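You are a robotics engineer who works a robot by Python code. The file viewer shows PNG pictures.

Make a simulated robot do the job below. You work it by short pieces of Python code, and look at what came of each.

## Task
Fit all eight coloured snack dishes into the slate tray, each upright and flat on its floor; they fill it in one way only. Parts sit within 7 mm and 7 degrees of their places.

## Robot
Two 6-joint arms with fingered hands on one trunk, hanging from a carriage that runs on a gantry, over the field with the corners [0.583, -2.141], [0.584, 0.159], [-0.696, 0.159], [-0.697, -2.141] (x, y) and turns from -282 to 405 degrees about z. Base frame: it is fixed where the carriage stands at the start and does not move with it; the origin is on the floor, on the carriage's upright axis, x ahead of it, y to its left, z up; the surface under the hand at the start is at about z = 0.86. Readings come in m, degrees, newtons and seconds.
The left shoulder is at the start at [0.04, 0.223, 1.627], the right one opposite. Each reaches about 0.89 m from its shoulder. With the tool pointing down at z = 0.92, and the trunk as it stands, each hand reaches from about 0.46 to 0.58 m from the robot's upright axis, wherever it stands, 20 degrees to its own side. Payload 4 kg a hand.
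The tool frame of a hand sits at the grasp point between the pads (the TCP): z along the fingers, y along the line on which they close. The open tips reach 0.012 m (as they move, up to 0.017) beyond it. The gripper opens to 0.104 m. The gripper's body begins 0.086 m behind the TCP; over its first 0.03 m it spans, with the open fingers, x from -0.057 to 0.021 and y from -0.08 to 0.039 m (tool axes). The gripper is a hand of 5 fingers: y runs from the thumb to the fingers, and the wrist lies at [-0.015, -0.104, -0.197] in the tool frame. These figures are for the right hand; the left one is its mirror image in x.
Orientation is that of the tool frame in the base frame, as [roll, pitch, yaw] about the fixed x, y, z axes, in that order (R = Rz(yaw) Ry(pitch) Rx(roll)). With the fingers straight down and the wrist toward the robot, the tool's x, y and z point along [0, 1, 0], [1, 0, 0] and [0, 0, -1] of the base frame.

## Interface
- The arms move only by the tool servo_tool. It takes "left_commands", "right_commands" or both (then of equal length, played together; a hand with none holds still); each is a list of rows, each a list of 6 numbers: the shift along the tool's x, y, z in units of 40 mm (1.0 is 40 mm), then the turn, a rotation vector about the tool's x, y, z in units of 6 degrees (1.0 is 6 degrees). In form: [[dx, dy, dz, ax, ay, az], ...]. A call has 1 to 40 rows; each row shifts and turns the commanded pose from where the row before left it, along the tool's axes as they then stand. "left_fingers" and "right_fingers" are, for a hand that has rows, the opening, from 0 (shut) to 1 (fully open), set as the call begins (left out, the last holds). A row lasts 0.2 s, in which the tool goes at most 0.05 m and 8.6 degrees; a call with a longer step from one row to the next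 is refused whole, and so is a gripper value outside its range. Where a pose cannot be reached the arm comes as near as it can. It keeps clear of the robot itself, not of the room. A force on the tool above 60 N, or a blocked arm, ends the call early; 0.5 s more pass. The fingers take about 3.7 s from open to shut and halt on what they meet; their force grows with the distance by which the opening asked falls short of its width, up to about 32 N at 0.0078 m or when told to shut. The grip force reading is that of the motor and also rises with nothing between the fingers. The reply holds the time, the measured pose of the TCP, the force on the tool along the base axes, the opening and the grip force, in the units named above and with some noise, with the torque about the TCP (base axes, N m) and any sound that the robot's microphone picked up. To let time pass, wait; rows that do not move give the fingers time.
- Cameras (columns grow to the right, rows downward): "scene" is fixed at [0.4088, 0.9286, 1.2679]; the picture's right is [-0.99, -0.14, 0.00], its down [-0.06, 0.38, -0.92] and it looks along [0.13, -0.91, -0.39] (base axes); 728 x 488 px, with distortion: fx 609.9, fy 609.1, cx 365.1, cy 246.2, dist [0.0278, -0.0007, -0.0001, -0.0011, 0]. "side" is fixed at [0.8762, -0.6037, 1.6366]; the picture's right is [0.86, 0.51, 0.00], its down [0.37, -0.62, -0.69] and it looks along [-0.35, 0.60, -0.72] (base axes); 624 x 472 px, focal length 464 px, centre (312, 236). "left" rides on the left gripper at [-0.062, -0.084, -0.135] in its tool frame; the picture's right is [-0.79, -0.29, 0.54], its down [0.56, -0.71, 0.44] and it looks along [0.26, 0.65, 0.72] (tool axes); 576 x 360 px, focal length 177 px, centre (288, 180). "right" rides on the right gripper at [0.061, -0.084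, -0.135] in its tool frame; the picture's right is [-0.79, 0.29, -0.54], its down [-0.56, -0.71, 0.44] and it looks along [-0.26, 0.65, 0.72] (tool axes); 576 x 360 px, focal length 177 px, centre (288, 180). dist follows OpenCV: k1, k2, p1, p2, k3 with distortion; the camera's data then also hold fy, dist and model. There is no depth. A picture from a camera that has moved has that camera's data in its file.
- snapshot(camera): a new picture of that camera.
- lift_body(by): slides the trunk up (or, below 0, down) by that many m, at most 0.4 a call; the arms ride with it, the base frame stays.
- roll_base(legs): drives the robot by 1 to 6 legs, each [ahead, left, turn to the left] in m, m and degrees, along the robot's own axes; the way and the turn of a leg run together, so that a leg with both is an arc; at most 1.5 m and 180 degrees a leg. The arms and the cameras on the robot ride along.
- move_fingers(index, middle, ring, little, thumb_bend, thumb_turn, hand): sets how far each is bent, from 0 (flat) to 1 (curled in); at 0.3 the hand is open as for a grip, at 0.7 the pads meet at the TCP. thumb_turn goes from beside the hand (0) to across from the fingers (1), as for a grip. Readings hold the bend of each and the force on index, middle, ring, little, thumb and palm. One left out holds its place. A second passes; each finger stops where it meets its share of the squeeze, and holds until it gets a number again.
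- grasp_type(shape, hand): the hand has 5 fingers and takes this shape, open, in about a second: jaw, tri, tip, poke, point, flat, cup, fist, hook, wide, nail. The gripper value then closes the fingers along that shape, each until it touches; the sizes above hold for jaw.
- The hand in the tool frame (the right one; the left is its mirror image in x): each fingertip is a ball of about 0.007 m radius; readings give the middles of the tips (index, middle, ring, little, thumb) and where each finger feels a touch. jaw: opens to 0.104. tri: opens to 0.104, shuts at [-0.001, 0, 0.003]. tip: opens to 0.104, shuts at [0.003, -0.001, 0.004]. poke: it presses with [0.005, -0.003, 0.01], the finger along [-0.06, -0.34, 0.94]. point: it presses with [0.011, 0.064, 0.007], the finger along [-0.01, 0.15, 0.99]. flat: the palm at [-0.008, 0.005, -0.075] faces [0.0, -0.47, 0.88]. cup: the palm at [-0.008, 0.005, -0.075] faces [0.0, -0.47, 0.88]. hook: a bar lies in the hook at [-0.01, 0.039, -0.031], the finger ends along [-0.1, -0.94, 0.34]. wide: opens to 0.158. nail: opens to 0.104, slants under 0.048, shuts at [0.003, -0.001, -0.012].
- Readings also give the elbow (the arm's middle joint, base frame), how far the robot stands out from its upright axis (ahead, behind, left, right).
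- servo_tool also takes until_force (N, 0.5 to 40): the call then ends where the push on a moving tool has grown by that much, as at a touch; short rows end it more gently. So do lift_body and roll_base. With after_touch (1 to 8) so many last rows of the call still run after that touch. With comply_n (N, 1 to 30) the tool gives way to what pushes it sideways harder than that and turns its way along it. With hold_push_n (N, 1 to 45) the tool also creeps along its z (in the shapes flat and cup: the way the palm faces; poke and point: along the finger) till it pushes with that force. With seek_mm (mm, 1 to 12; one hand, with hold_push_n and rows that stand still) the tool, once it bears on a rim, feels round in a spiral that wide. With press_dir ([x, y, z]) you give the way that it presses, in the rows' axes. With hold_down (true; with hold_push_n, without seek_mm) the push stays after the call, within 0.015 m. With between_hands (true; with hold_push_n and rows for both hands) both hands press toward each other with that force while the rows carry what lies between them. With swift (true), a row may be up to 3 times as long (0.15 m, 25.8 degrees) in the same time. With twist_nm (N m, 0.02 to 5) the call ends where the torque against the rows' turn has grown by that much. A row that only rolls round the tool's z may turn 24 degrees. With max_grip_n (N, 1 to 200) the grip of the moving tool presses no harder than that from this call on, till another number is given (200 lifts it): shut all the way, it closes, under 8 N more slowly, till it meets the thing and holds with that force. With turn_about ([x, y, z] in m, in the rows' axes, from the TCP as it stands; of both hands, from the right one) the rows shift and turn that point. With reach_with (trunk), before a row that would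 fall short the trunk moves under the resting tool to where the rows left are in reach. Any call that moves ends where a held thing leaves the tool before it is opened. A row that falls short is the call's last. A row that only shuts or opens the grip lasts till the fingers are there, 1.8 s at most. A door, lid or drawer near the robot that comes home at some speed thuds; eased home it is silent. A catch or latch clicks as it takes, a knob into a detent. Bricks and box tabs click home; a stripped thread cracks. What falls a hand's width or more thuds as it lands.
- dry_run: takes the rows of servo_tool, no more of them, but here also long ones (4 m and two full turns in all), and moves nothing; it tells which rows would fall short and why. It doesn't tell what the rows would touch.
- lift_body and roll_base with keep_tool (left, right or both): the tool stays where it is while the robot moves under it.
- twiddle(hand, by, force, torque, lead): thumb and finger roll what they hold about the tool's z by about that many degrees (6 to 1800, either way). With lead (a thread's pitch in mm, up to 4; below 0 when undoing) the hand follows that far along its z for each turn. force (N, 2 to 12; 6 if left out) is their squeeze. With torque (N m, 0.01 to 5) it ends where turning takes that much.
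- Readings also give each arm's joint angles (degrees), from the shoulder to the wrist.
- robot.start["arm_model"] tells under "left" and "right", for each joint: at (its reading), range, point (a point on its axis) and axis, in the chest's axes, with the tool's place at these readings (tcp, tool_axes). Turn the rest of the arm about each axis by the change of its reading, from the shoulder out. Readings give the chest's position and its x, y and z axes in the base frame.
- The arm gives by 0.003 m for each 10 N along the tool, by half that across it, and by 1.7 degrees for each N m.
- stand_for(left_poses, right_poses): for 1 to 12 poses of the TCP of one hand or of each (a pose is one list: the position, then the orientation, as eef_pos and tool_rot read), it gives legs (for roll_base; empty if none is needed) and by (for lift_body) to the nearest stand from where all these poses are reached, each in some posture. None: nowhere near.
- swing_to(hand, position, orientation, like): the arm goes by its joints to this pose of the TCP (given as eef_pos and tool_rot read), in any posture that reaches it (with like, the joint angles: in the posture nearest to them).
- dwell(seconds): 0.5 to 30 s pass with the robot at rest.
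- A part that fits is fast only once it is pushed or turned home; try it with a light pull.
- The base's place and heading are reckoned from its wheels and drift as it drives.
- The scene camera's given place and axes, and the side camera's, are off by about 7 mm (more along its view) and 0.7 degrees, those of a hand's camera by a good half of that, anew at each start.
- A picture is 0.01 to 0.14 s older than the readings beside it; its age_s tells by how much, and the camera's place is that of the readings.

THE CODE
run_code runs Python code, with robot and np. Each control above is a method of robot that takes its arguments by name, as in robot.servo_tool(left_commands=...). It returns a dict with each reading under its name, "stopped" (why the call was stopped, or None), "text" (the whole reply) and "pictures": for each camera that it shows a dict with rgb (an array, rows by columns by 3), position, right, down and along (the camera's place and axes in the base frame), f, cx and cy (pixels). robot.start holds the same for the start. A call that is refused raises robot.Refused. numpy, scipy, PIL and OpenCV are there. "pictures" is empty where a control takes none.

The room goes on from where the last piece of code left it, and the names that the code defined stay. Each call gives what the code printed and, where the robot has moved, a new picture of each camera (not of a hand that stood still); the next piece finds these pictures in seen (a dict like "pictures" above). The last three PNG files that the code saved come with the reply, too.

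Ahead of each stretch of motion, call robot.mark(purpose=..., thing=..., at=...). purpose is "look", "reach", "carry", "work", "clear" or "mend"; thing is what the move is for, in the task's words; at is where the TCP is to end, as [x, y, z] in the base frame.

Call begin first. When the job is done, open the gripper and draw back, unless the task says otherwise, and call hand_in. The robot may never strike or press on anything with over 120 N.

Request:
begin()

```text
The code runs in /workdir/runs/start0.
time_s: 0.0
left_eef_pos: [0.4981, 0.3631, 1.1435]
left_tool_rot: [180.0, 0.1, 90.1]
left_wrist_force: [-0.3, 0.1, -0.1]
left_ft_torque: [0.04, 0.03, 0.01]
left_opening: 0.1036
left_gripper_force: 0.1
left_shape: jaw
left_bend: [0.3, 0.3, 0.3, 0.3, 0.3, 0.98]
left_finger forces: [0.0, 0.1, 0.0, 0.0, 0.1, 0.0]
left_fingertips: [[-0.0109, 0.0573, 0.0034], [0.0097, 0.0593, 0.0044], [0.0314, 0.059, -0.0008], [0.0555, 0.0542, -0.0176], [-0.0001, -0.0593, 0.0017]]
left_joint angles: [2.2, 17.0, 0.0, 100.9, 15.2, -65.6, 3.4]
left_elbow: [0.0838, 0.3222, 1.2984]
right_eef_pos: [0.6144, -0.1102, 0.98]
right_tool_rot: [180.0, 0.1, 89.9]
right_wrist_force: [-0.3, 0.3, -0.3]
right_ft_torque: [-0.03, 0.02, -0.04]
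right_opening: 0.1037
right_gripper_force: 0.0
right_shape: jaw
right_bend: [0.3, 0.3, 0.3, 0.3, 0.3, 0.98]
right_finger forces: [0.0, 0.0, 0.0, 0.0, 0.1, 0.0]
right_fingertips: [[0.0108, 0.0577, 0.0033], [-0.0096, 0.0589, 0.0037], [-0.0314, 0.0586, -0.0008], [-0.0552, 0.0551, -0.0184], [0.0012, -0.0598, 0.0027]]
right_joint angles: [46.7, -3.4, 0.0, 2.3, 163.9, 12.5, -163.7]
right_elbow: [0.313, -0.2031, 1.4114]
trunk travel left (down, up): [-0.8, 0.0]
robot x, y, heading: [0.0025, -0.0047, 0.1]
stands out: [0.69, 0.094, 0.425, 0.282]
chest position: [-0.0002, 0.0005, 1.627]
chest axes: [[1.0, 0.0, 0.0], [0.0, 1.0, 0.0], [0.0, 0.0, 1.0]]
at 0 s; pictures: scene, right, left, side
```

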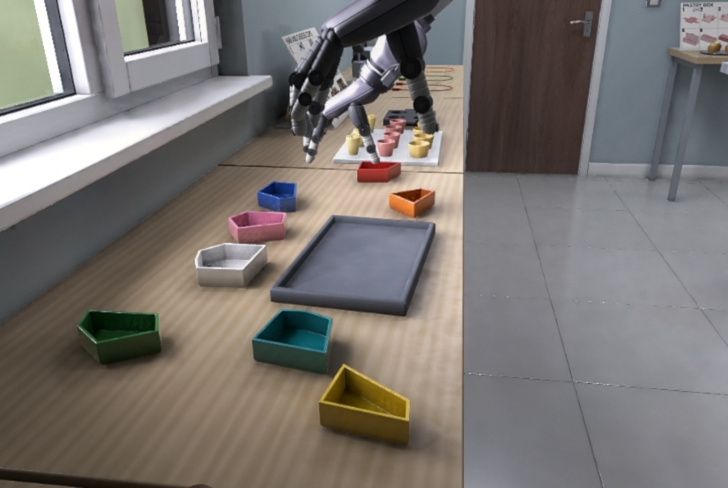

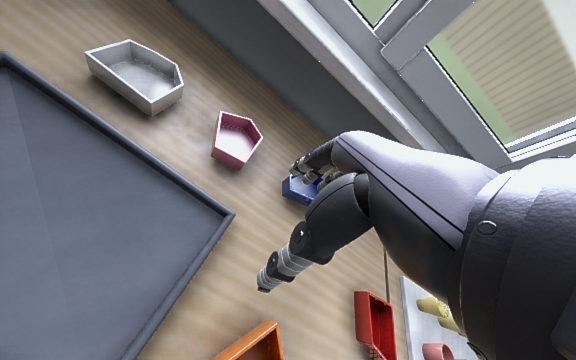

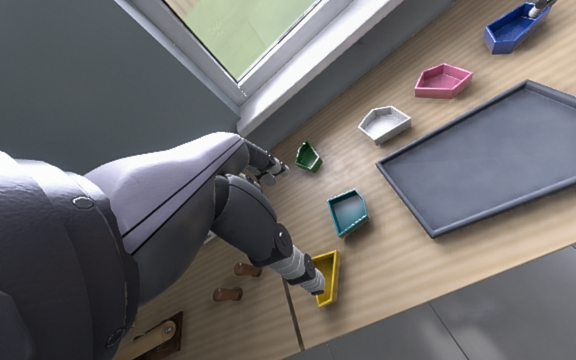

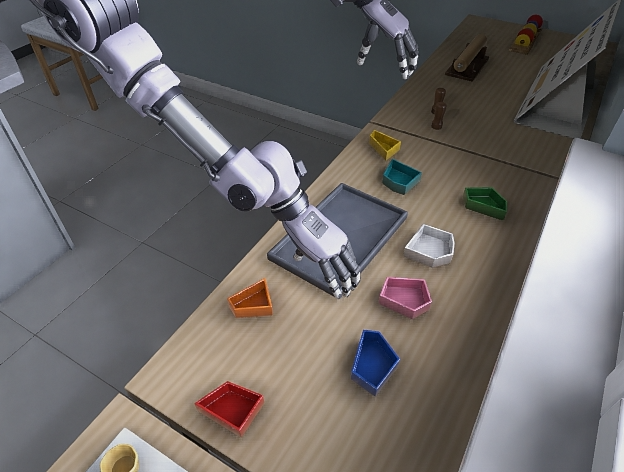

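```python
import numpy as np, cv2, pickle, json
from PIL import Image
S=robot.start
print(S.keys())
P0=S['pictures']
for k,v in P0.items():
    print(k,{a:(b if a!='rgb' else b.shape) for a,b in v.items()})
    Image.fromarray(v['rgb']).save(f'start_{k}_raw.png')
print(json.dumps(S['arm_model'],default=str))
def up(rgb,box=None,s=3):
    if box is not None: rgb=rgb[box[1]:box[3],box[0]:box[2]]
    return cv2.resize(rgb,None,fx=s,fy=s,interpolation=cv2.INTER_CUBIC)
Image.fromarray(up(P0['scene']['rgb'],(60,140,480,460),4)).save('a.png')
Image.fromarray(up(P0['side']['rgb'],(180,110,530,450),4)).save('b.png')
Image.fromarray(up(P0['left']['rgb'],(270,0,576,330),4)).save('c.png')
```

```text
dict_keys(['stopped', 'text', 'time_s', 'left_eef_pos', 'left_tool_rot', 'left_wrist_force', 'left_ft_torque', 'left_opening', 'left_gripper_force', 'left_shape', 'left_bend', 'left_finger forces', 'left_fingertips', 'left_joint angles', 'left_elbow', 'right_eef_pos', 'right_tool_rot', 'right_wrist_force', 'right_ft_torque', 'right_opening', 'right_gripper_force', 'right_shape', 'right_bend', 'right_finger forces', 'right_fingertips', 'right_joint angles', 'right_elbow', 'trunk travel left (down, up)', 'robot x, y, heading', 'stands out', 'chest position', 'chest axes', 'pictures', 'arm_model'])
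scene {'position': array([0.4088, 0.9286, 1.2679]), 'right': array([-0.9896, -0.1438,  0.    ]), 'down': array([-0.0559,  0.3849, -0.9213]), 'along': array([ 0.1325, -0.9117, -0.3889]), 'f': 609.9, 'cx': 365.1, 'cy': 246.2, 'fy': 609.1, 'dist': array([ 0.0278, -0.0007, -0.0001, -0.0011,  0.    ]), 'model': 'radial', 'age_s': 0.055, 'rgb': (488, 728, 3)}
right {'position': array([ 0.5291, -0.0483,  1.1161]), 'right': array([ 0.2869, -0.788 ,  0.5447]), 'down': array([-0.7065, -0.5581, -0.4353]), 'along': array([ 0.647 , -0.26  , -0.7168]), 'f': 177.0, 'cx': 288.0, 'cy': 180.0, 'age_s': 0.035, 'rgb': (360, 576, 3)}
left {'position': array([0.4139, 0.301 , 1.2789]), 'right': array([-0.288 , -0.7881, -0.5439]), 'down': array([-0.7044,  0.5592, -0.4371]), 'along': array([ 0.6487,  0.2572, -0.7162]), 'f': 177.0, 'cx': 288.0, 'cy': 180.0, 'age_s': 0.032, 'rgb': (360, 576, 3)}
side {'position': array([ 0.8762, -0.6037,  1.6366]), 'right': array([0.8595, 0.5112, 0.    ]), 'down': array([ 0.3685, -0.6195, -0.6932]), 'along': array([-0.3543,  0.5957, -0.7208]), 'f': 463.6, 'cx': 312.0, 'cy': 236.0, 'age_s': 0.085, 'rgb': (472, 624, 3)}
{"left": {"at": [2.2, 16.96, 0.0, 100.89, 15.24, -65.63, 3.43], "range": [[-66.0, 170.0], [-23.0, 147.0], [0.0, 0.0], [2.0, 144.0], [-164.0, 164.0], [-115.0, 115.0], [-172.0, 172.0]], "point": [[0.04, 0.1523, 0.0], [0.04, 0.223, 0.0], [0.0438, 0.2531, -0.0987], [0.0829, 0.3234, -0.3277], [0.186, 0.3266, -0.3343], [0.3936, 0.3775, -0.2862], [0.4268, 0.3775, -0.3301]], "axis": [[0.0, -1.0, 0.0], [0.9993, 0.0, 0.0384], [0.0, 0.0, 0.0], [0.0112, -0.9565, -0.2915], [-0.9743, 0.0551, -0.2183], [-0.0483, -0.9982, -0.0365], [-0.6024, 0.0, 0.7982]], "slides": [false, false, false, false, false, false, false], "tcp": [0.4982, 0.3625, -0.4834], "tool_axes": [[0.0006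, 1.0, 0.0005], [1.0, -0.0006, 0.0007], [0.0007, 0.0005, -1.0]]}, "right": {"at": [46.68, -3.37, 0.0, 2.29, 163.86, 12.47, -163.66], "range": [[-66.0, 170.0], [-23.0, 147.0], [0.0, 0.0], [2.0, 144.0], [-164.0, 164.0], [-115.0, 115.0], [-172.0, 172.0]], "point": [[0.04, -0.1524, 0.0], [0.04, -0.223, 0.0], [0.115, -0.2169, -0.0707], [0.3107, -0.2028, -0.2137], [0.3652, -0.1969, -0.3013], [0.5094, -0.1245, -0.4496], [0.5425, -0.1246, -0.4935]], "axis": [[0.0, -1.0, 0.0], [-0.6861, 0.0, -0.7275], [0.0, 0.0, 0.0], [0.0427, -0.9983, -0.0403], [0.7531, 0.0587, -0.6553], [-0.2236, 0.9596, -0.1709], [0.6017, -0.0021, -0.7987]], "slides": [false, false, false, false, false, false, false], "tcp": [0.6138, -0.11, -0.6469], "tool_axes": [[0.0012, 1.0, -0.0018], [1.0, -0.0012, -0.0002], [-0.0002, -0.0018, -1.0]]}}
at 0 s; pictures: a.png, b.png, c.png
```

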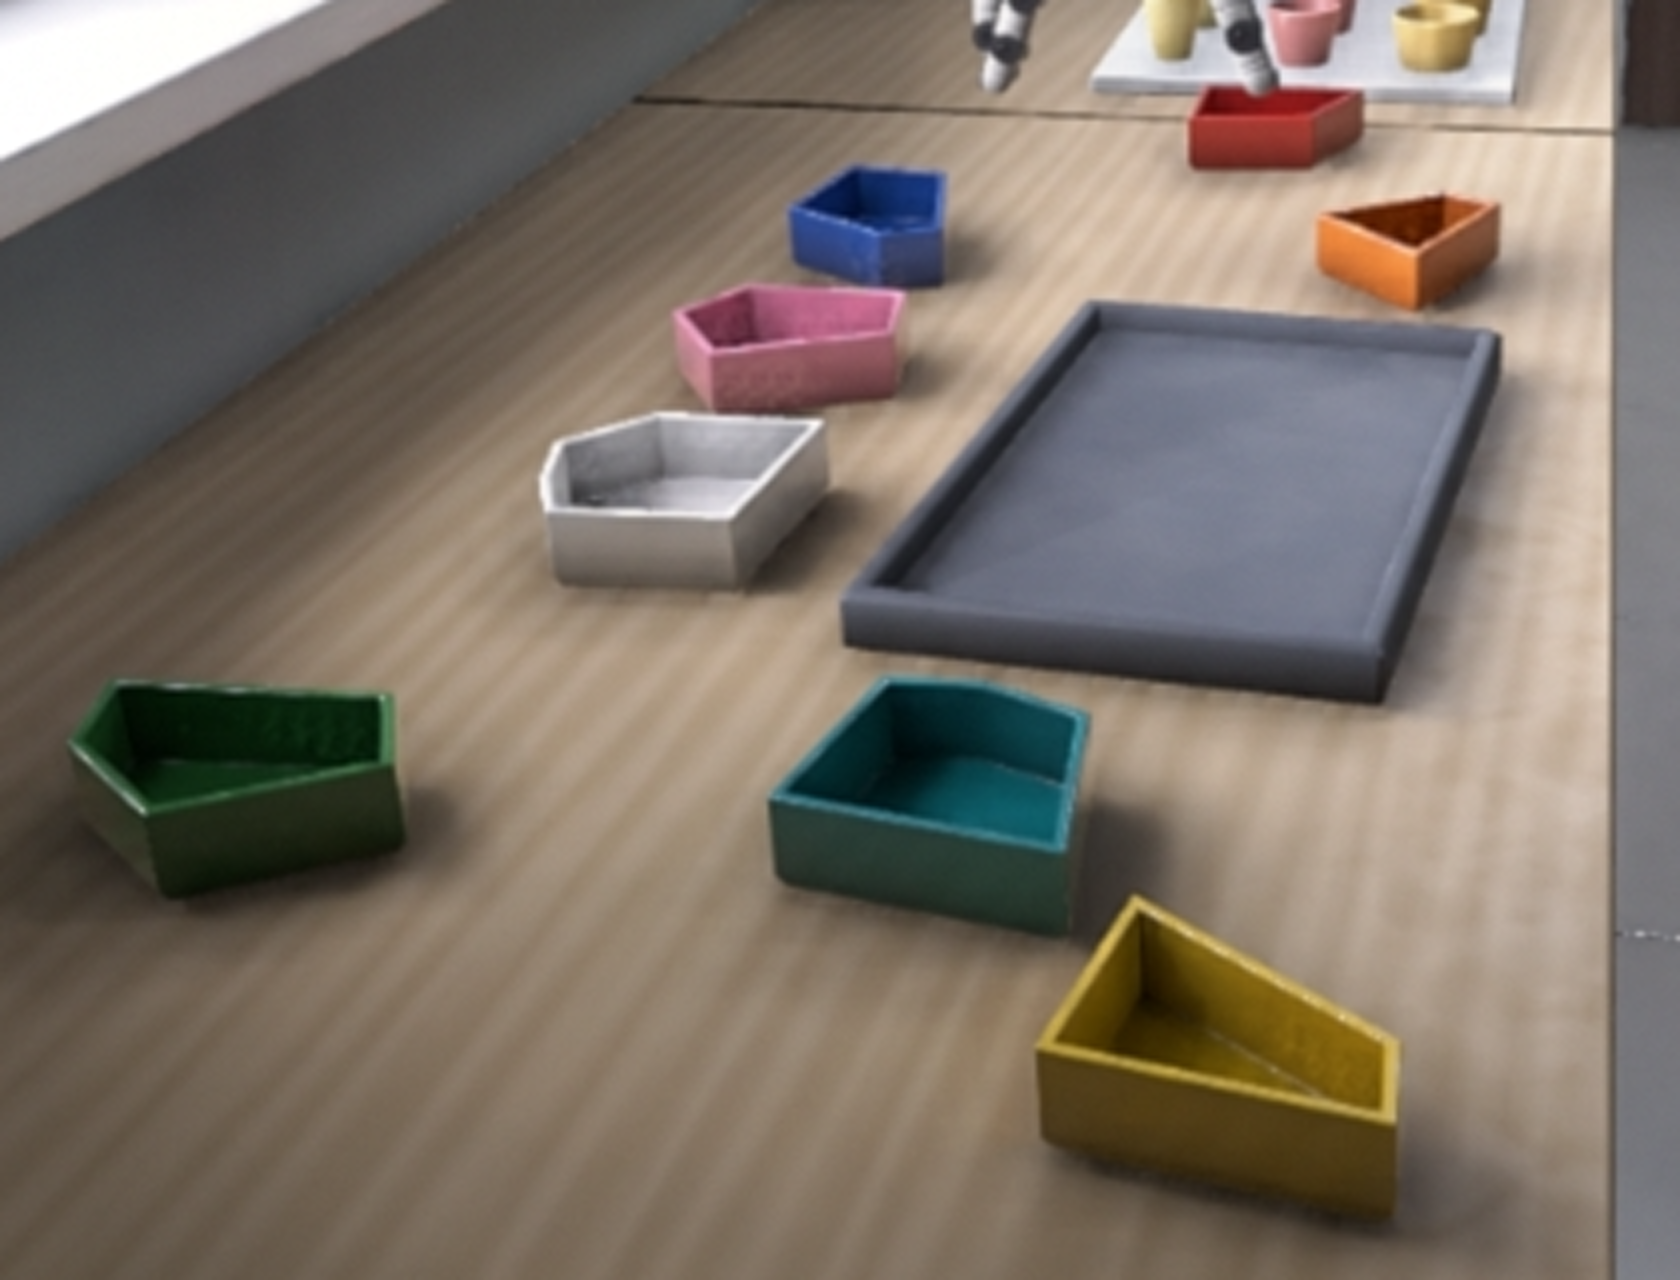

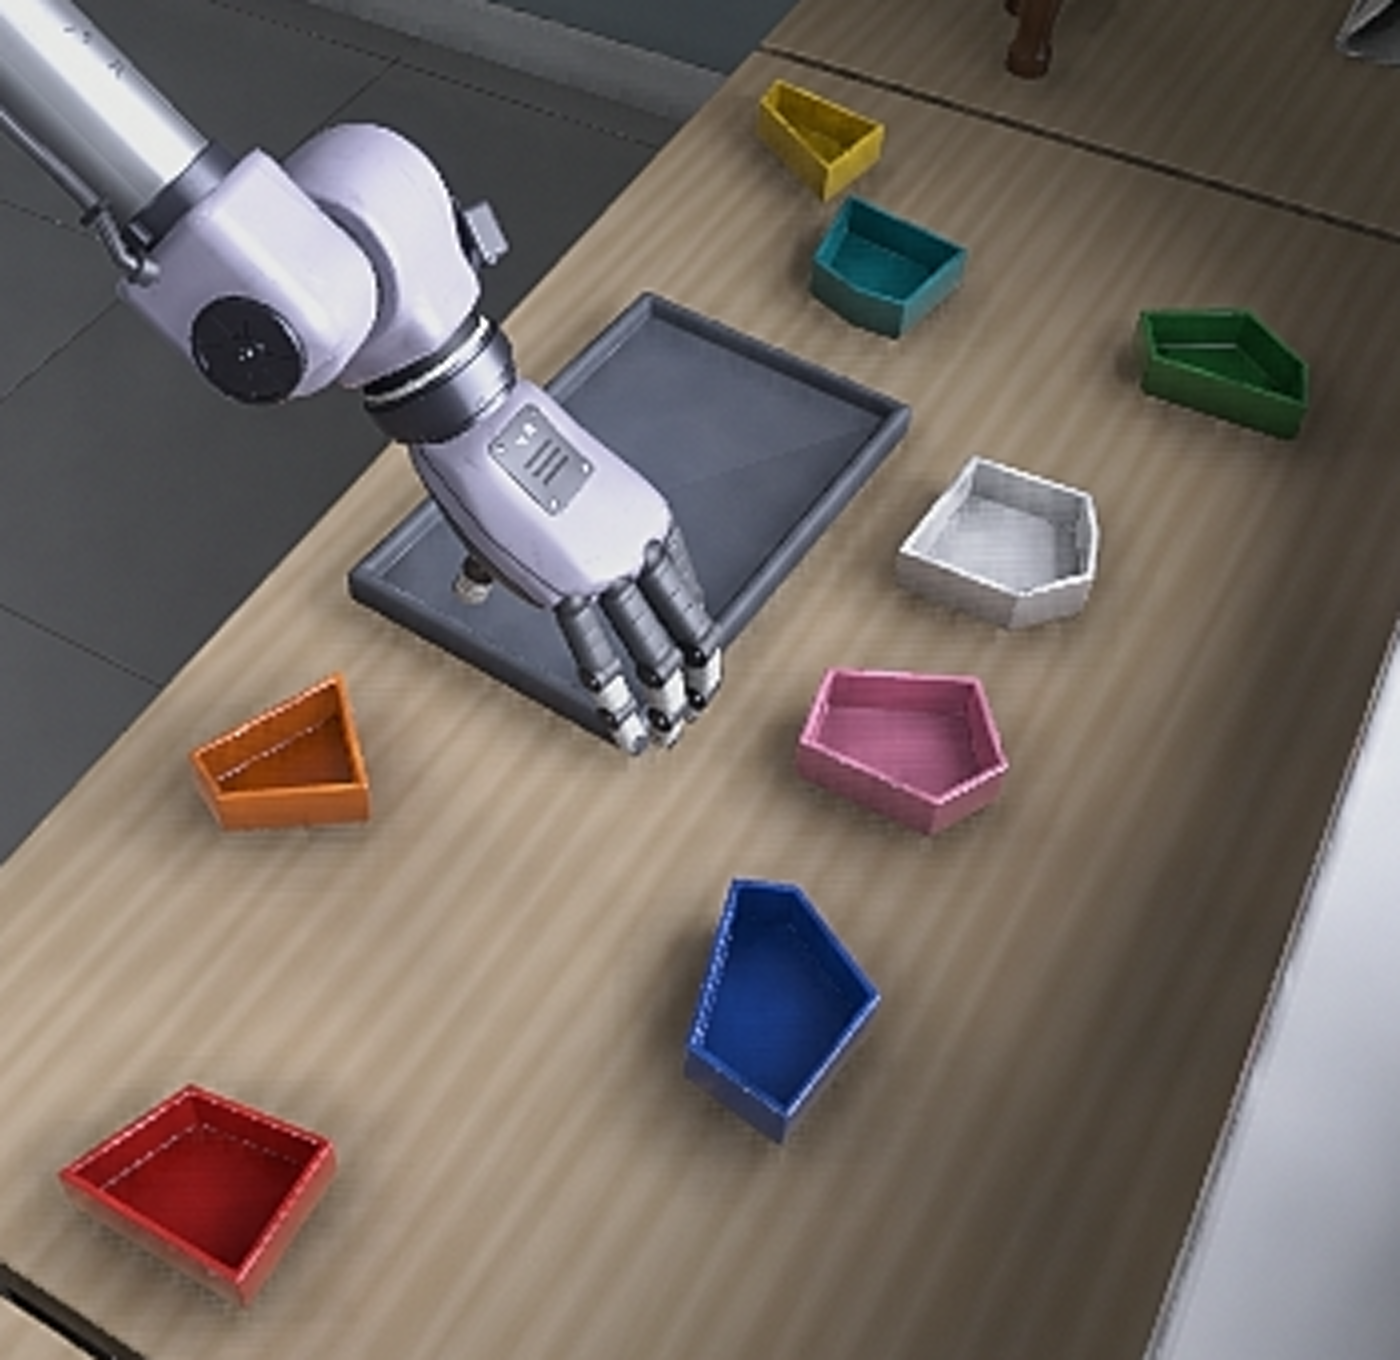

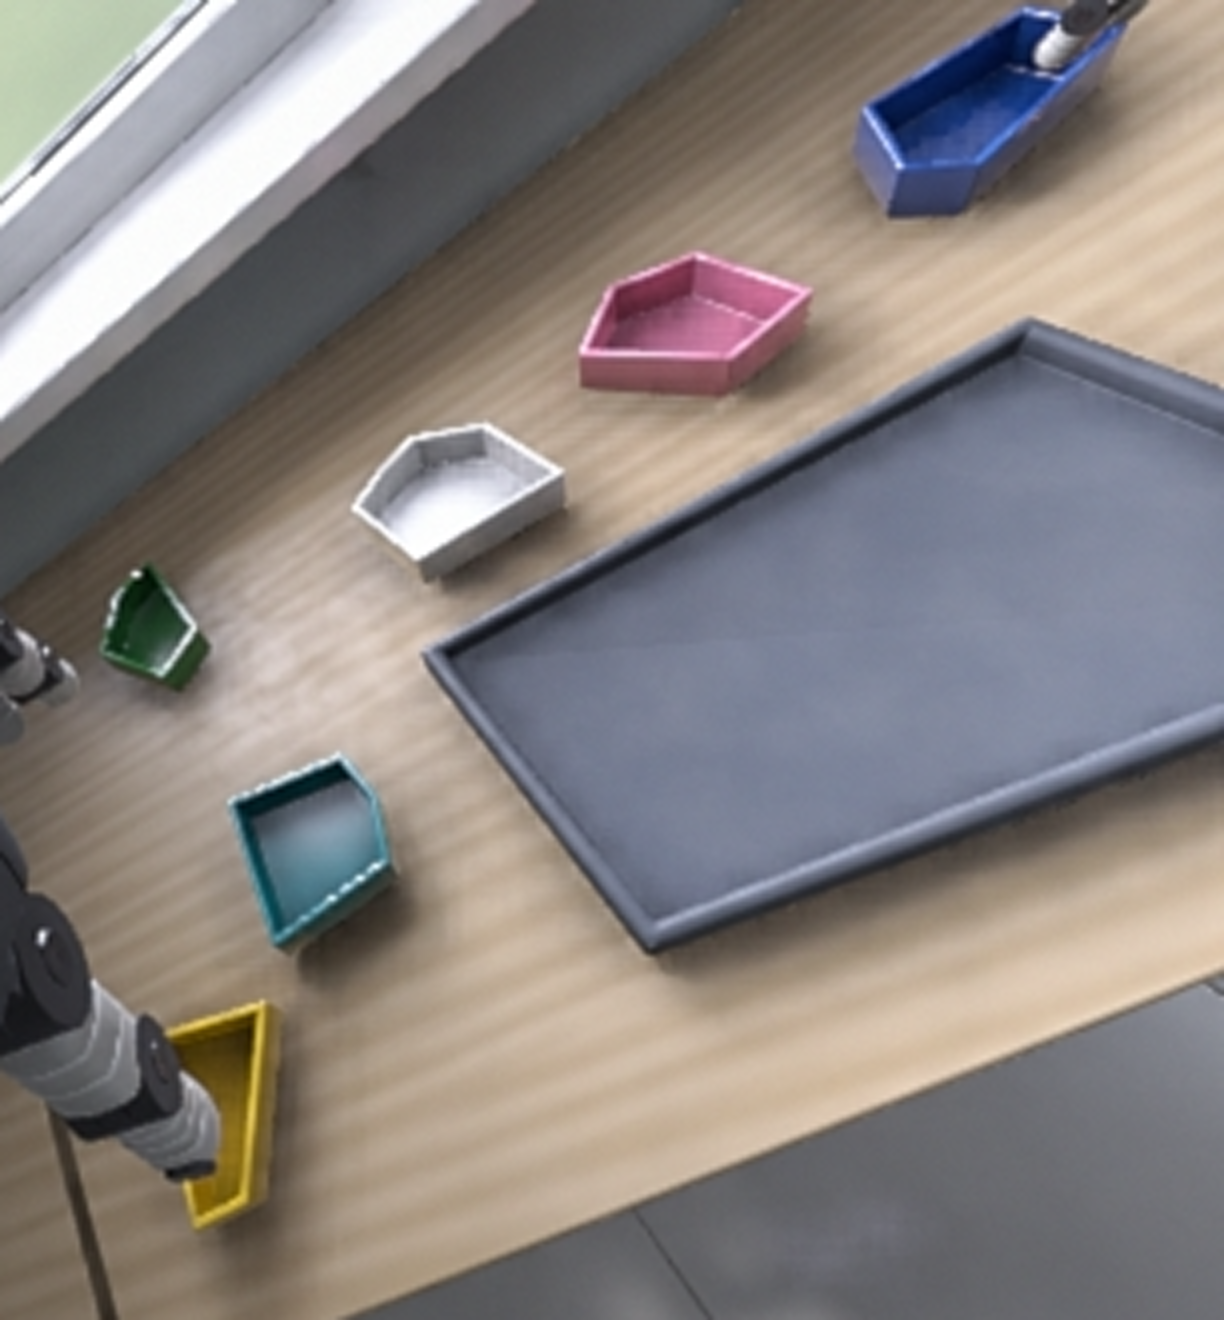

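```python
def avgsnap(cam,n=6):
    acc=[];metas=[]
    for i in range(n):
        r=robot.snapshot(camera=cam); p=r['pictures'][cam]
        acc.append(p['rgb'].astype(np.float32)); metas.append(p)
    q=dict(metas[-1]); q['rgbf']=np.mean(acc,0); q['rgb']=np.clip(q['rgbf']+.5,0,255).astype(np.uint8)
    for k in ('position','right','down','along'): q[k]=np.mean([m[k] for m in metas],0)
    q['std']=float(np.std(acc,0).mean())
    return q
A0={c:avgsnap(c,8) for c in ('scene','side','left','right')}
for c in A0: print(c,A0[c]['std'],A0[c]['position'],A0[c]['along'])
pickle.dump(A0,open('A0.pkl','wb'))
def crop(cam,box,s,name=None,grid=10,gamma=1.0):
    rgb=cam['rgb'] if isinstance(cam,dict) else cam
    im=up(rgb,box,s).copy()
    if gamma!=1: im=(255*(im/255.)**gamma).astype(np.uint8)
    if grid:
        for x in range((box[0]+grid-1)//grid*grid,box[2],grid):
            X=int((x-box[0]+.5)*s); cv2.line(im,(X,0),(X,8),(255,255,0),1); cv2.putText(im,str(x),(X-12,20),0,.4,(255,255,0),1)
        for y in range((box[1]+grid-1)//grid*grid,box[3],grid):
            Y=int((y-box[1]+.5)*s); cv2.line(im,(0,Y),(8,Y),(255,255,0),1); cv2.putText(im,str(y),(10,Y+4),0,.4,(255,255,0),1)
    if name: Image.fromarray(im).save(name)
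    return im
crop(A0['right'],(0,20,420,360),4,'a.png',grid=20)
crop(A0['scene'],(60,140,480,460),4,'b.png',grid=20,gamma=.8)
crop(A0['side'],(180,110,530,450),4,'c.png',grid=20,gamma=.8)
```

```text
scene 0.6872128844261169 [0.4088 0.9286 1.2679] [ 0.1325 -0.9117 -0.3889]
side 0.690241813659668 [ 0.8762 -0.6037  1.6366] [-0.3543  0.5957 -0.7208]
left 5.3090691566467285 [0.4139 0.301  1.2789] [ 0.6487  0.2572 -0.7162]
right 3.473886489868164 [ 0.5291 -0.0483  1.1161] [ 0.647  -0.26   -0.7168]
at 0 s; pictures: a.png, b.png, c.png
```

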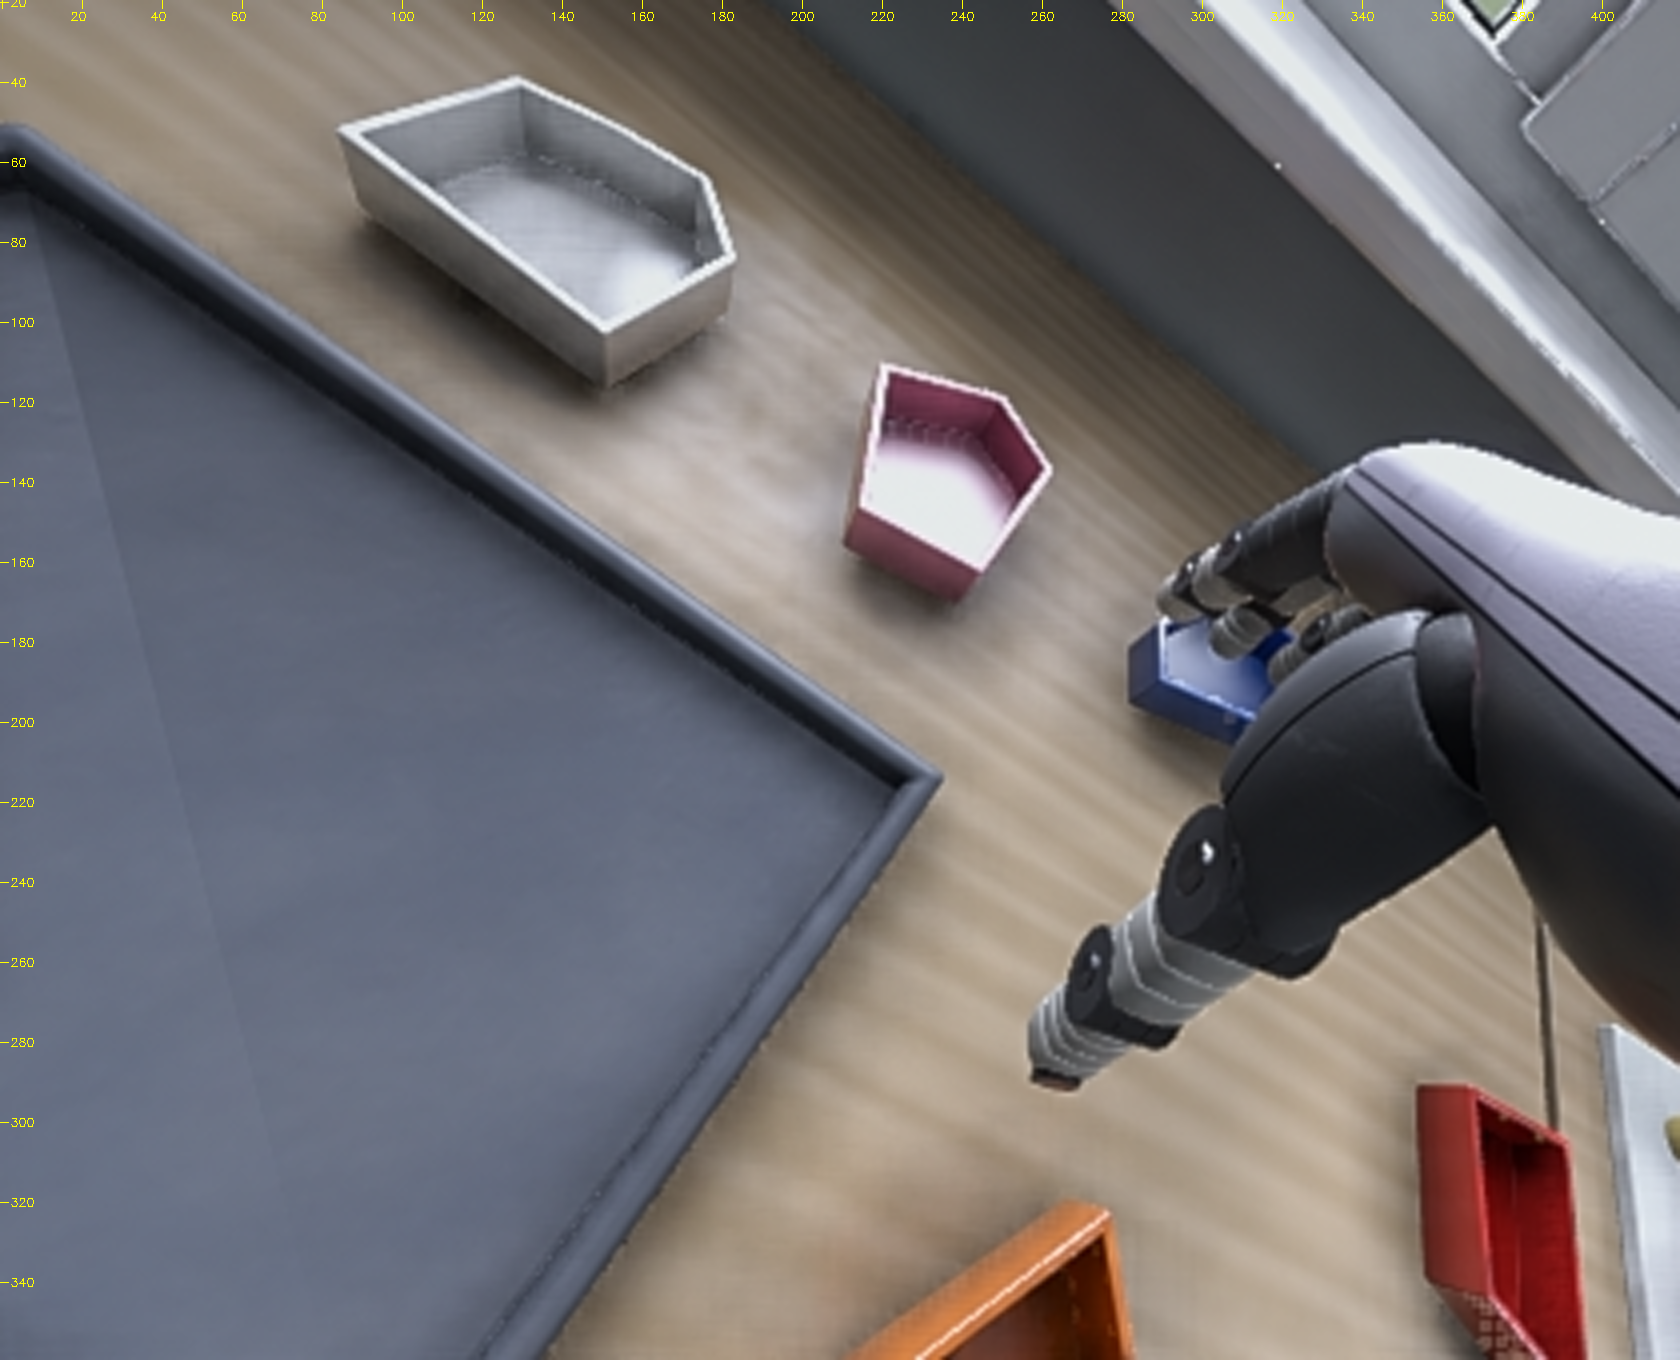

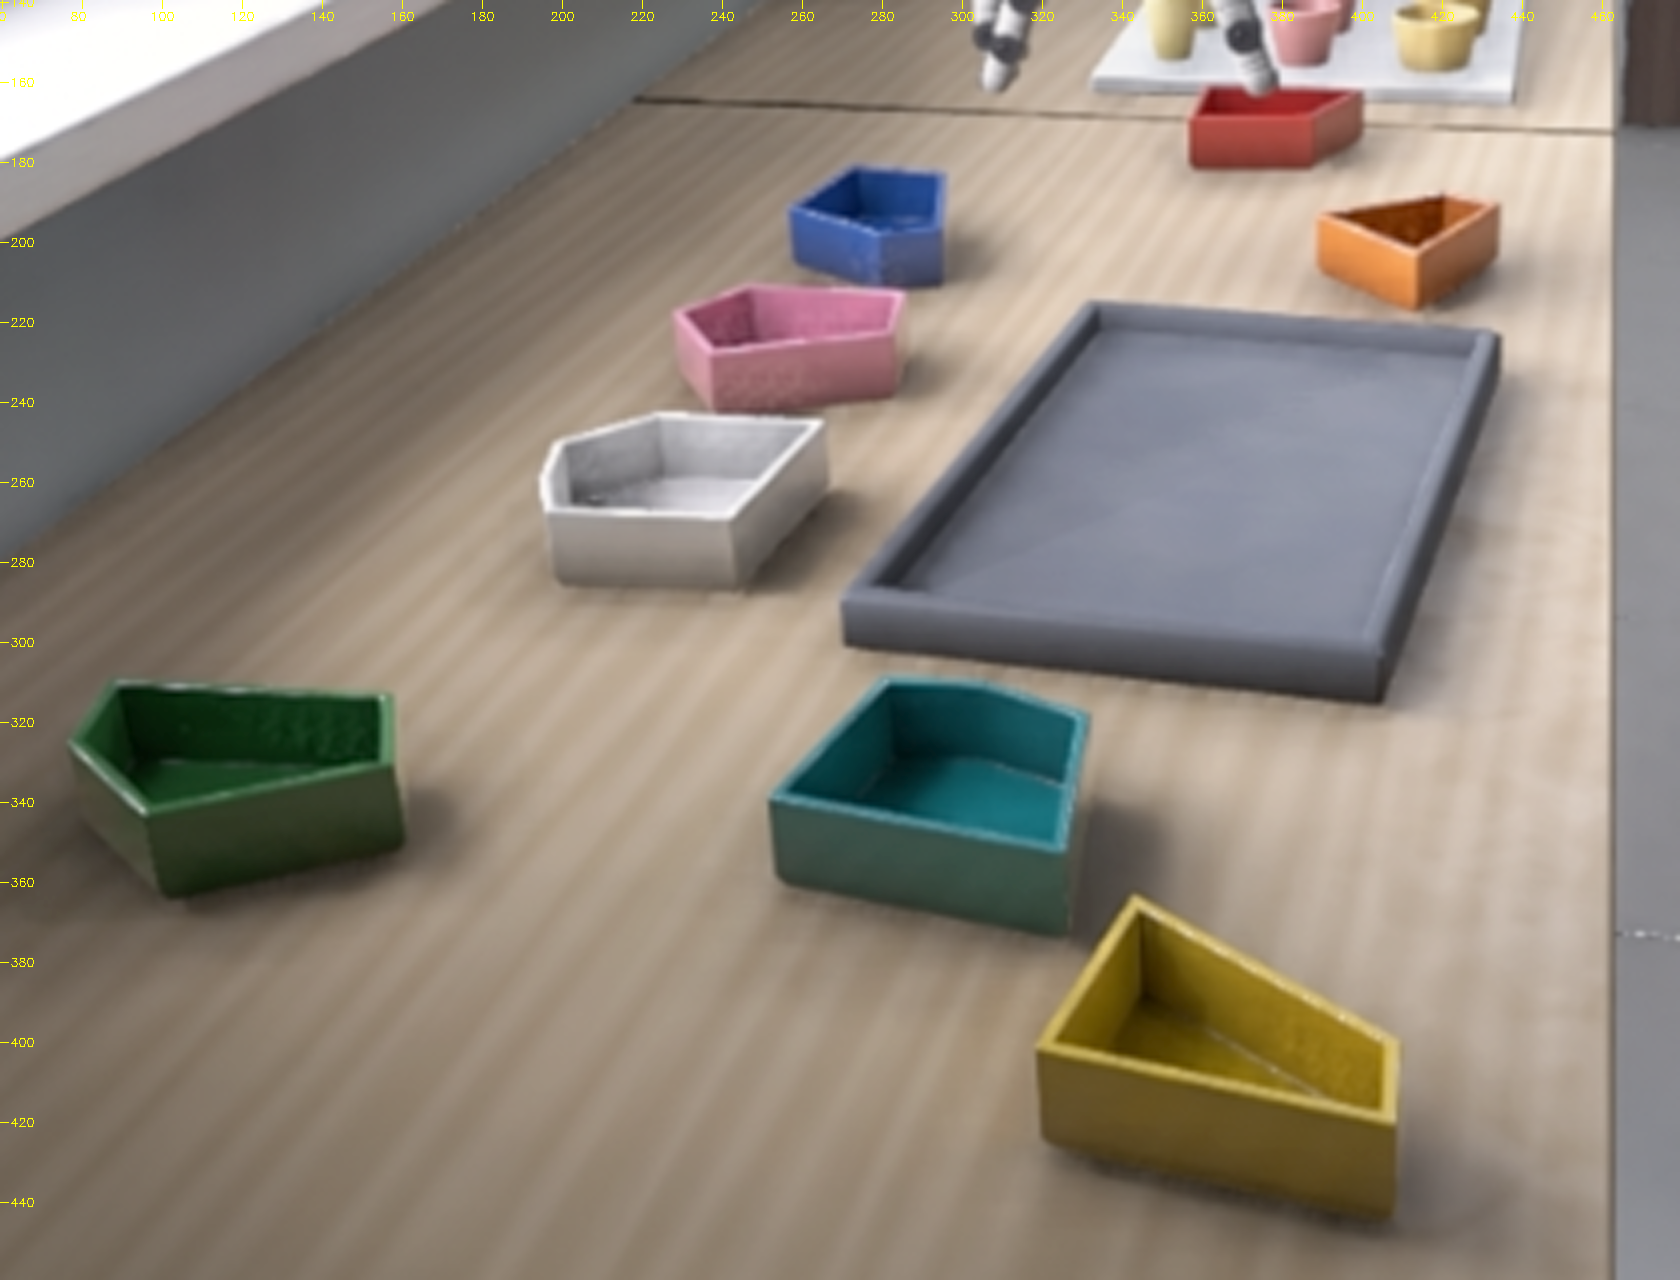

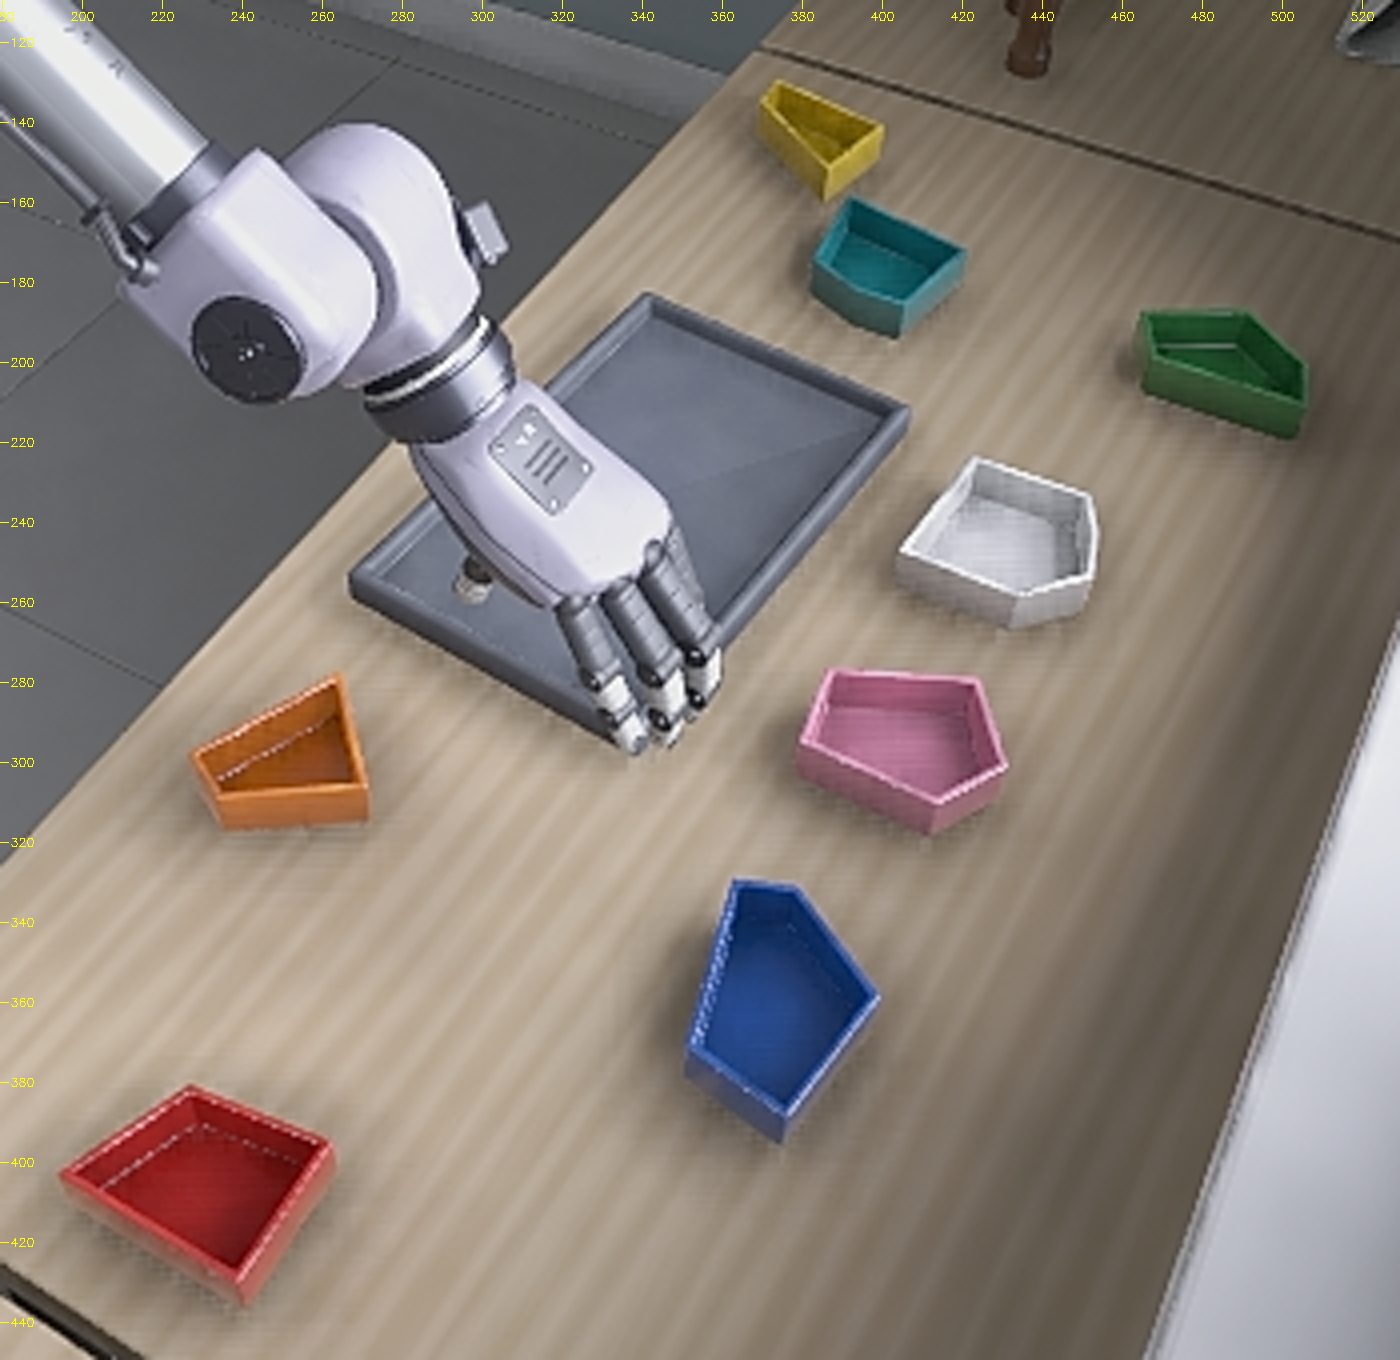

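```python
from scipy.spatial.transform import Rotation as Rot
from scipy.optimize import least_squares
def camR(c):
    M=np.array([c['right'],c['down'],c['along']]).T
    U,_,Vt=np.linalg.svd(M); return U@Vt
def corr(c,d):
    q=dict(c); R0=camR(c); R=R0@Rot.from_rotvec(d[3:6]).as_matrix()
    q['position']=np.array(c['position'])+R0@d[:3]; q['right'],q['down'],q['along']=R.T; return q
PO=-0.5 # principal point offset for pixel-index coordinates
def proj(c,X):
    X=np.atleast_2d(X); R=np.array([c['right'],c['down'],c['along']]); Y=(X-c['position'])@R.T
    x=Y[:,0]/Y[:,2]; y=Y[:,1]/Y[:,2]
    if 'dist' in c:
        k1,k2,p1,p2,k3=c['dist']; r2=x*x+y*y; g=1+k1*r2+k2*r2**2+k3*r2**3
        x,y=x*g+2*p1*x*y+p2*(r2+2*x*x), y*g+p1*(r2+2*y*y)+2*p2*x*y
    return np.c_[c['f']*x+c['cx']+PO,c.get('fy',c['f'])*y+c['cy']+PO]
def ray(c,uv):
    uv=np.atleast_2d(np.array(uv,float))
    K=np.array([[c['f'],0,c['cx']+PO],[0,c.get('fy',c['f']),c['cy']+PO],[0,0,1]])
    n=cv2.undistortPoints(uv.reshape(-1,1,2),K,np.array(c.get('dist',np.zeros(5)))).reshape(-1,2)
    return np.c_[n,np.ones(len(n))]@np.array([c['right'],c['down'],c['along']])
def bp(c,uv,z):
    d=ray(c,uv); t=(z-c['position'][2])/d[:,2]; return c['position']+d*t[:,None]
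boxes={'side':(180,110),'scene':(60,140),'left':(270,0),'right':(0,20)}
raw={'side':{
'yellow':[(778,80),(885,125),(828,168),(759,101)],
'teal':[(852,198),(967,250),(900,306),(853,291),(812,260)],
'green':[(1141,311),(1249,309),(1307,368),(1304,405),(1143,358)],
'white':[(976,457),(1092,492),(1099,535),(1091,578),(1018,598),(898,550)],
'pink':[(830,668),(980,677),(1008,766),(937,804),(799,741)],
'blue':[(733,879),(797,885),(880,995),(786,1120),(688,1046)],
'orange':[(341,674),(369,788),(219,798),(191,755)],
'red':[(190,1084),(335,1145),(243,1283),(60,1175)]},
'scene':{
'yellow':[(1136,895),(1400,1040),(1397,1122),(1036,1048)],
'teal':[(882,677),(975,680),(1091,712),(1066,851),(769,798)],
'green':[(114,680),(394,693),(392,765),(148,815),(69,742)],
'white':[(546,514),(734,519),(826,419),(657,412),(553,443),(540,482)],
'pink':[(674,315),(748,285),(907,290),(895,331),(711,352)],
'blue':[(789,208),(856,166),(947,172),(943,226),(880,232)],
'orange':[(1317,214),(1443,194),(1501,203),(1418,251)],
'red':[(1189,121),(1207,87),(1364,90),(1312,122)]},
'left':{
'yellow':[(268,1000),(250,1205),(197,1230)],
'teal':[(228,802),(340,753),(375,795),(393,868),(279,948)],
'green':[(148,565),(198,628),(166,678),(102,652)],
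'white':[(352,509),(412,436),(487,423),(565,472),(420,563)],
'pink':[(580,350),(608,287),(696,252),(812,290),(728,360)],
'blue':[(862,107),(1028,7),(978,168),(897,168)]},
'right':{
'white':[(338,129),(518,76),(708,177),(737,260),(607,334)],
'pink':[(882,364),(1005,395),(1053,468),(981,574),(858,506)],
'orange':[(1110,1210)],'red':[(1476,1087),(1568,1138)]}}
obs={c:{d:np.array(v)/4.-.5+boxes[c] for d,v in raw[c].items()} for c in raw}
np.set_printoptions(precision=4,suppress=True,linewidth=160)
for d in obs['side']:
    print(d)
    for c in obs:
        if d in obs[c]: print('  ',c,(bp(A0[c],obs[c][d],.888)[:,:2]*1000).round().astype(int).tolist())
```

```text
yellow
   side [[447, 470], [535, 457], [521, 391], [446, 439]]
   scene [[513, 370], [437, 424], [435, 455], [526, 440]]
   left [[523, 399], [446, 451], [445, 482]]
teal
   side [[549, 368], [635, 355], [620, 281], [589, 279], [554, 295]]
   scene [[616, 260], [586, 258], [545, 273], [537, 351], [629, 336]]
   left [[636, 366], [624, 295], [591, 293], [551, 307], [544, 381]]
green
   side [[751, 353], [808, 389], [854, 353], [861, 319], [766, 311]]
   scene [[857, 296], [766, 292], [746, 334], [803, 370], [849, 334]]
   left [[858, 330], [770, 324], [748, 362], [809, 396]]
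white
   side [[710, 179], [777, 186], [791, 155], [798, 123], [769, 89], [700, 88]]
   scene [[771, 157], [702, 152], [696, 55], [766, 58], [795, 94], [785, 130]]
   left [[777, 193], [800, 133], [770, 99], [702, 99], [706, 189]]
   right [[712, 184], [782, 188], [803, 128], [773, 94], [705, 93]]
pink
   side [[702, -6], [771, 28], [803, -18], [782, -57], [708, -57]]
   scene [[798, -52], [778, -95], [704, -99], [695, -47], [767, -10]]
   left [[775, 34], [805, -9], [785, -47], [711, -47], [704, 4]]
   right [[775, 30], [808, -16], [788, -53], [711, -53], [704, -2]]
blue
   side [[716, -146], [743, -133], [799, -166], [788, -241], [736, -232]]
   scene [[795, -210], [782, -286], [731, -283], [711, -193], [739, -180]]
   left [[802, -157], [789, -229], [716, -132], [748, -124]]
orange
   side [[488, -139], [540, -190], [481, -232], [453, -219]]
   scene [[529, -239], [469, -282], [438, -271], [475, -189]]
   right [[542, -186]]
red
   side [[560, -357], [630, -348], [631, -414], [539, -417]]
   scene [[620, -399], [621, -474], [527, -480], [550, -407]]
   right [[631, -347], [632, -410]]
at 0 s; pictures: none, as the robot has not moved
```

```python
names=list(obs['side'])
def ccw(P):
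    a=np.sum(P[:,0]*np.roll(P[:,1],-1)-P[:,1]*np.roll(P[:,0],-1)); return P if a>0 else P[::-1].copy()
D={d:ccw(bp(A0['side'],obs['side'][d],.888)[:,:2]) for d in names}
assoc=[]
for c in obs:
    for d in obs[c]:
        X=bp(A0[c],obs[c][d],.888)[:,:2]
        if c=='scene': X=X-X.mean(0)+D[d].mean(0)
        if c=='left': X=X-[.001,.01]
        for x,uv in zip(X,obs[c][d]): assoc.append((c,d,int(np.argmin(np.linalg.norm(D[d]-x,axis=1))),uv))
cams=['scene','side','left','right']
sig={'scene':[.005,.005,.008]+[np.radians(.6)]*3,'side':[.005,.005,.008]+[np.radians(.6)]*3,'left':[.003,.003,.004]+[np.radians(.35)]*3,'right':[.003,.003,.004]+[np.radians(.35)]*3}
def unpack(x):
    dc={c:x[6*i:6*i+6] for i,c in enumerate(cams)}; z=x[24]; k=25; DD={}
    for d in names:
        n=len(D[d]); DD[d]=x[k:k+2*n].reshape(n,2); k+=2*n
    return dc,z,DD
def res(x):
    dc,z,DD=unpack(x); C={c:corr(A0[c],dc[c]) for c in cams}
    r=[(proj(C[c],np.r_[DD[d][i],z])[0]-uv)/.5 for c,d,i,uv in assoc]
    return np.r_[np.concatenate(r),np.concatenate([dc[c]/sig[c] for c in cams])]
x0=np.r_[np.zeros(24),.888,np.concatenate([D[d].ravel() for d in names])]
s=least_squares(res,x0,loss='soft_l1',x_scale=.001)
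DC,ZR,D=unpack(s.x); print(ZR,np.sqrt(np.mean(s.fun[:-24]**2))*.5)
for c in cams: print(c,DC[c][:3]*1000,np.degrees(DC[c][3:]))
def describe(P):
    e=np.roll(P,-1,0)-P; L=np.linalg.norm(e,axis=1); a=np.degrees(np.arctan2(e[:,1],e[:,0])); ang=180-((a-np.roll(a,1))%360)
    area=.5*np.sum(P[:,0]*np.roll(P[:,1],-1)-P[:,1]*np.roll(P[:,0],-1))
    return ' '.join(f'<{g:.0f}> {l*1000:.1f}' for g,l in zip(ang,L))+f'  area {area*1e6:.0f}'
for d in names: print(d,(D[d]*1000).round().tolist(),'\n    ',describe(D[d]))
C={c:corr(A0[c],DC[c]) for c in cams}
tr={'scene':[(840,598),(1385,652),(1503,335),(1088,301)],'side':[(647,292),(912,409),(349,572)],'left':[(422,655),(654,950),(1030,317)],'right':[(944,776),(15,124)]}
for c in tr:
    for z in (.875,.88): print(c,z,(bp(C[c],np.array(tr[c])/4-.5+boxes[c],z)[:,:2]*1000).round().tolist())
```

```text
0.8908834564572319 0.38489288759161894
scene [-2.9726  6.1403 -4.8019] [-0.3721 -0.652   0.3655]
side [2.524  1.4728 5.6993] [ 0.4221 -0.0212  0.0803]
left [ 0.7403 -2.7719 -4.5754] [0.05   0.2063 0.254 ]
right [-0.7264  0.7828 -2.6283] [-0.006  -0.2007 -0.2172]
yellow [[445.0, 448.0], [521.0, 396.0], [533.0, 463.0], [444.0, 478.0]] 
     <127> 91.7 <66> 68.5 <90> 90.2 <78> 30.5  area 4206
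teal [[551.0, 302.0], [591.0, 288.0], [621.0, 289.0], [634.0, 362.0], [543.0, 377.0]] 
     <116> 41.7 <157> 30.4 <103> 73.8 <90> 91.5 <74> 75.5  area 6180
green [[768.0, 319.0], [858.0, 323.0], [851.0, 359.0], [806.0, 393.0], [749.0, 359.0]] 
     <112> 90.5 <81> 36.2 <139> 57.0 <112> 66.1 <96> 44.4  area 5421
white [[699.0, 93.0], [767.0, 94.0], [796.0, 128.0], [788.0, 161.0], [775.0, 188.0], [706.0, 183.0]] 
     <85> 67.7 <132> 44.6 <125> 34.0 <167> 29.7 <113> 68.9 <98> 90.3  area 7573
pink [[707.0, -52.0], [780.0, -52.0], [801.0, -14.0], [769.0, 31.0], [700.0, -1.0]] 
     <98> 73.6 <119> 43.3 <115> 55.0 <102> 76.1 <107> 50.8  area 5961
blue [[735.0, -226.0], [785.0, -235.0], [797.0, -162.0], [742.0, -128.0], [714.0, -139.0]] 
     <113> 51.4 <89> 74.7 <112> 64.4 <127> 29.9 <98> 89.5  area 6072
orange [[452.0, -212.0], [481.0, -226.0], [539.0, -184.0], [486.0, -133.0]] 
     <92> 31.5 <119> 71.9 <80> 73.4 <69> 86.6  area 3960
red [[539.0, -410.0], [630.0, -407.0], [628.0, -342.0], [560.0, -350.0]] 
     <68> 91.4 <90> 64.8 <84> 68.4 <117> 63.3  area 4890
scene 0.875 [[660.0, 209.0], [469.0, 223.0], [444.0, -74.0], [634.0, -93.0]]
scene 0.88 [[657.0, 219.0], [468.0, 232.0], [443.0, -61.0], [631.0, -80.0]]
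side 0.875 [[468.0, 237.0], [657.0, 220.0], [441.0, -61.0]]
side 0.88 [[471.0, 231.0], [658.0, 215.0], [444.0, -64.0]]
left 0.875 [[657.0, 217.0], [469.0, 232.0], [633.0, -85.0]]
left 0.88 [[654.0, 218.0], [468.0, 233.0], [630.0, -80.0]]
right 0.875 [[634.0, -81.0], [658.0, 221.0]]
right 0.88 [[631.0, -81.0], [655.0, 216.0]]
at 0 s; pictures: none, as the robot has not moved
```

```python
crop(A0['scene'],(245,280,425,450),8,'a.png',grid=10,gamma=.7)
crop(A0['right'],(70,30,270,240),7,'b.png',grid=10,gamma=.7)
crop(A0['left'],(320,50,576,250),6,'c.png',grid=10,gamma=.8)
import os; print(os.cpu_count())
import importlib
for m in ('numba','torch','matplotlib','shapely','skimage'):
    print(m, importlib.util.find_spec(m) is not None)
import time
```

```text
2
numba False
torch False
matplotlib False
shapely False
skimage False
at 0 s; pictures: a.png, b.png, c.png
```

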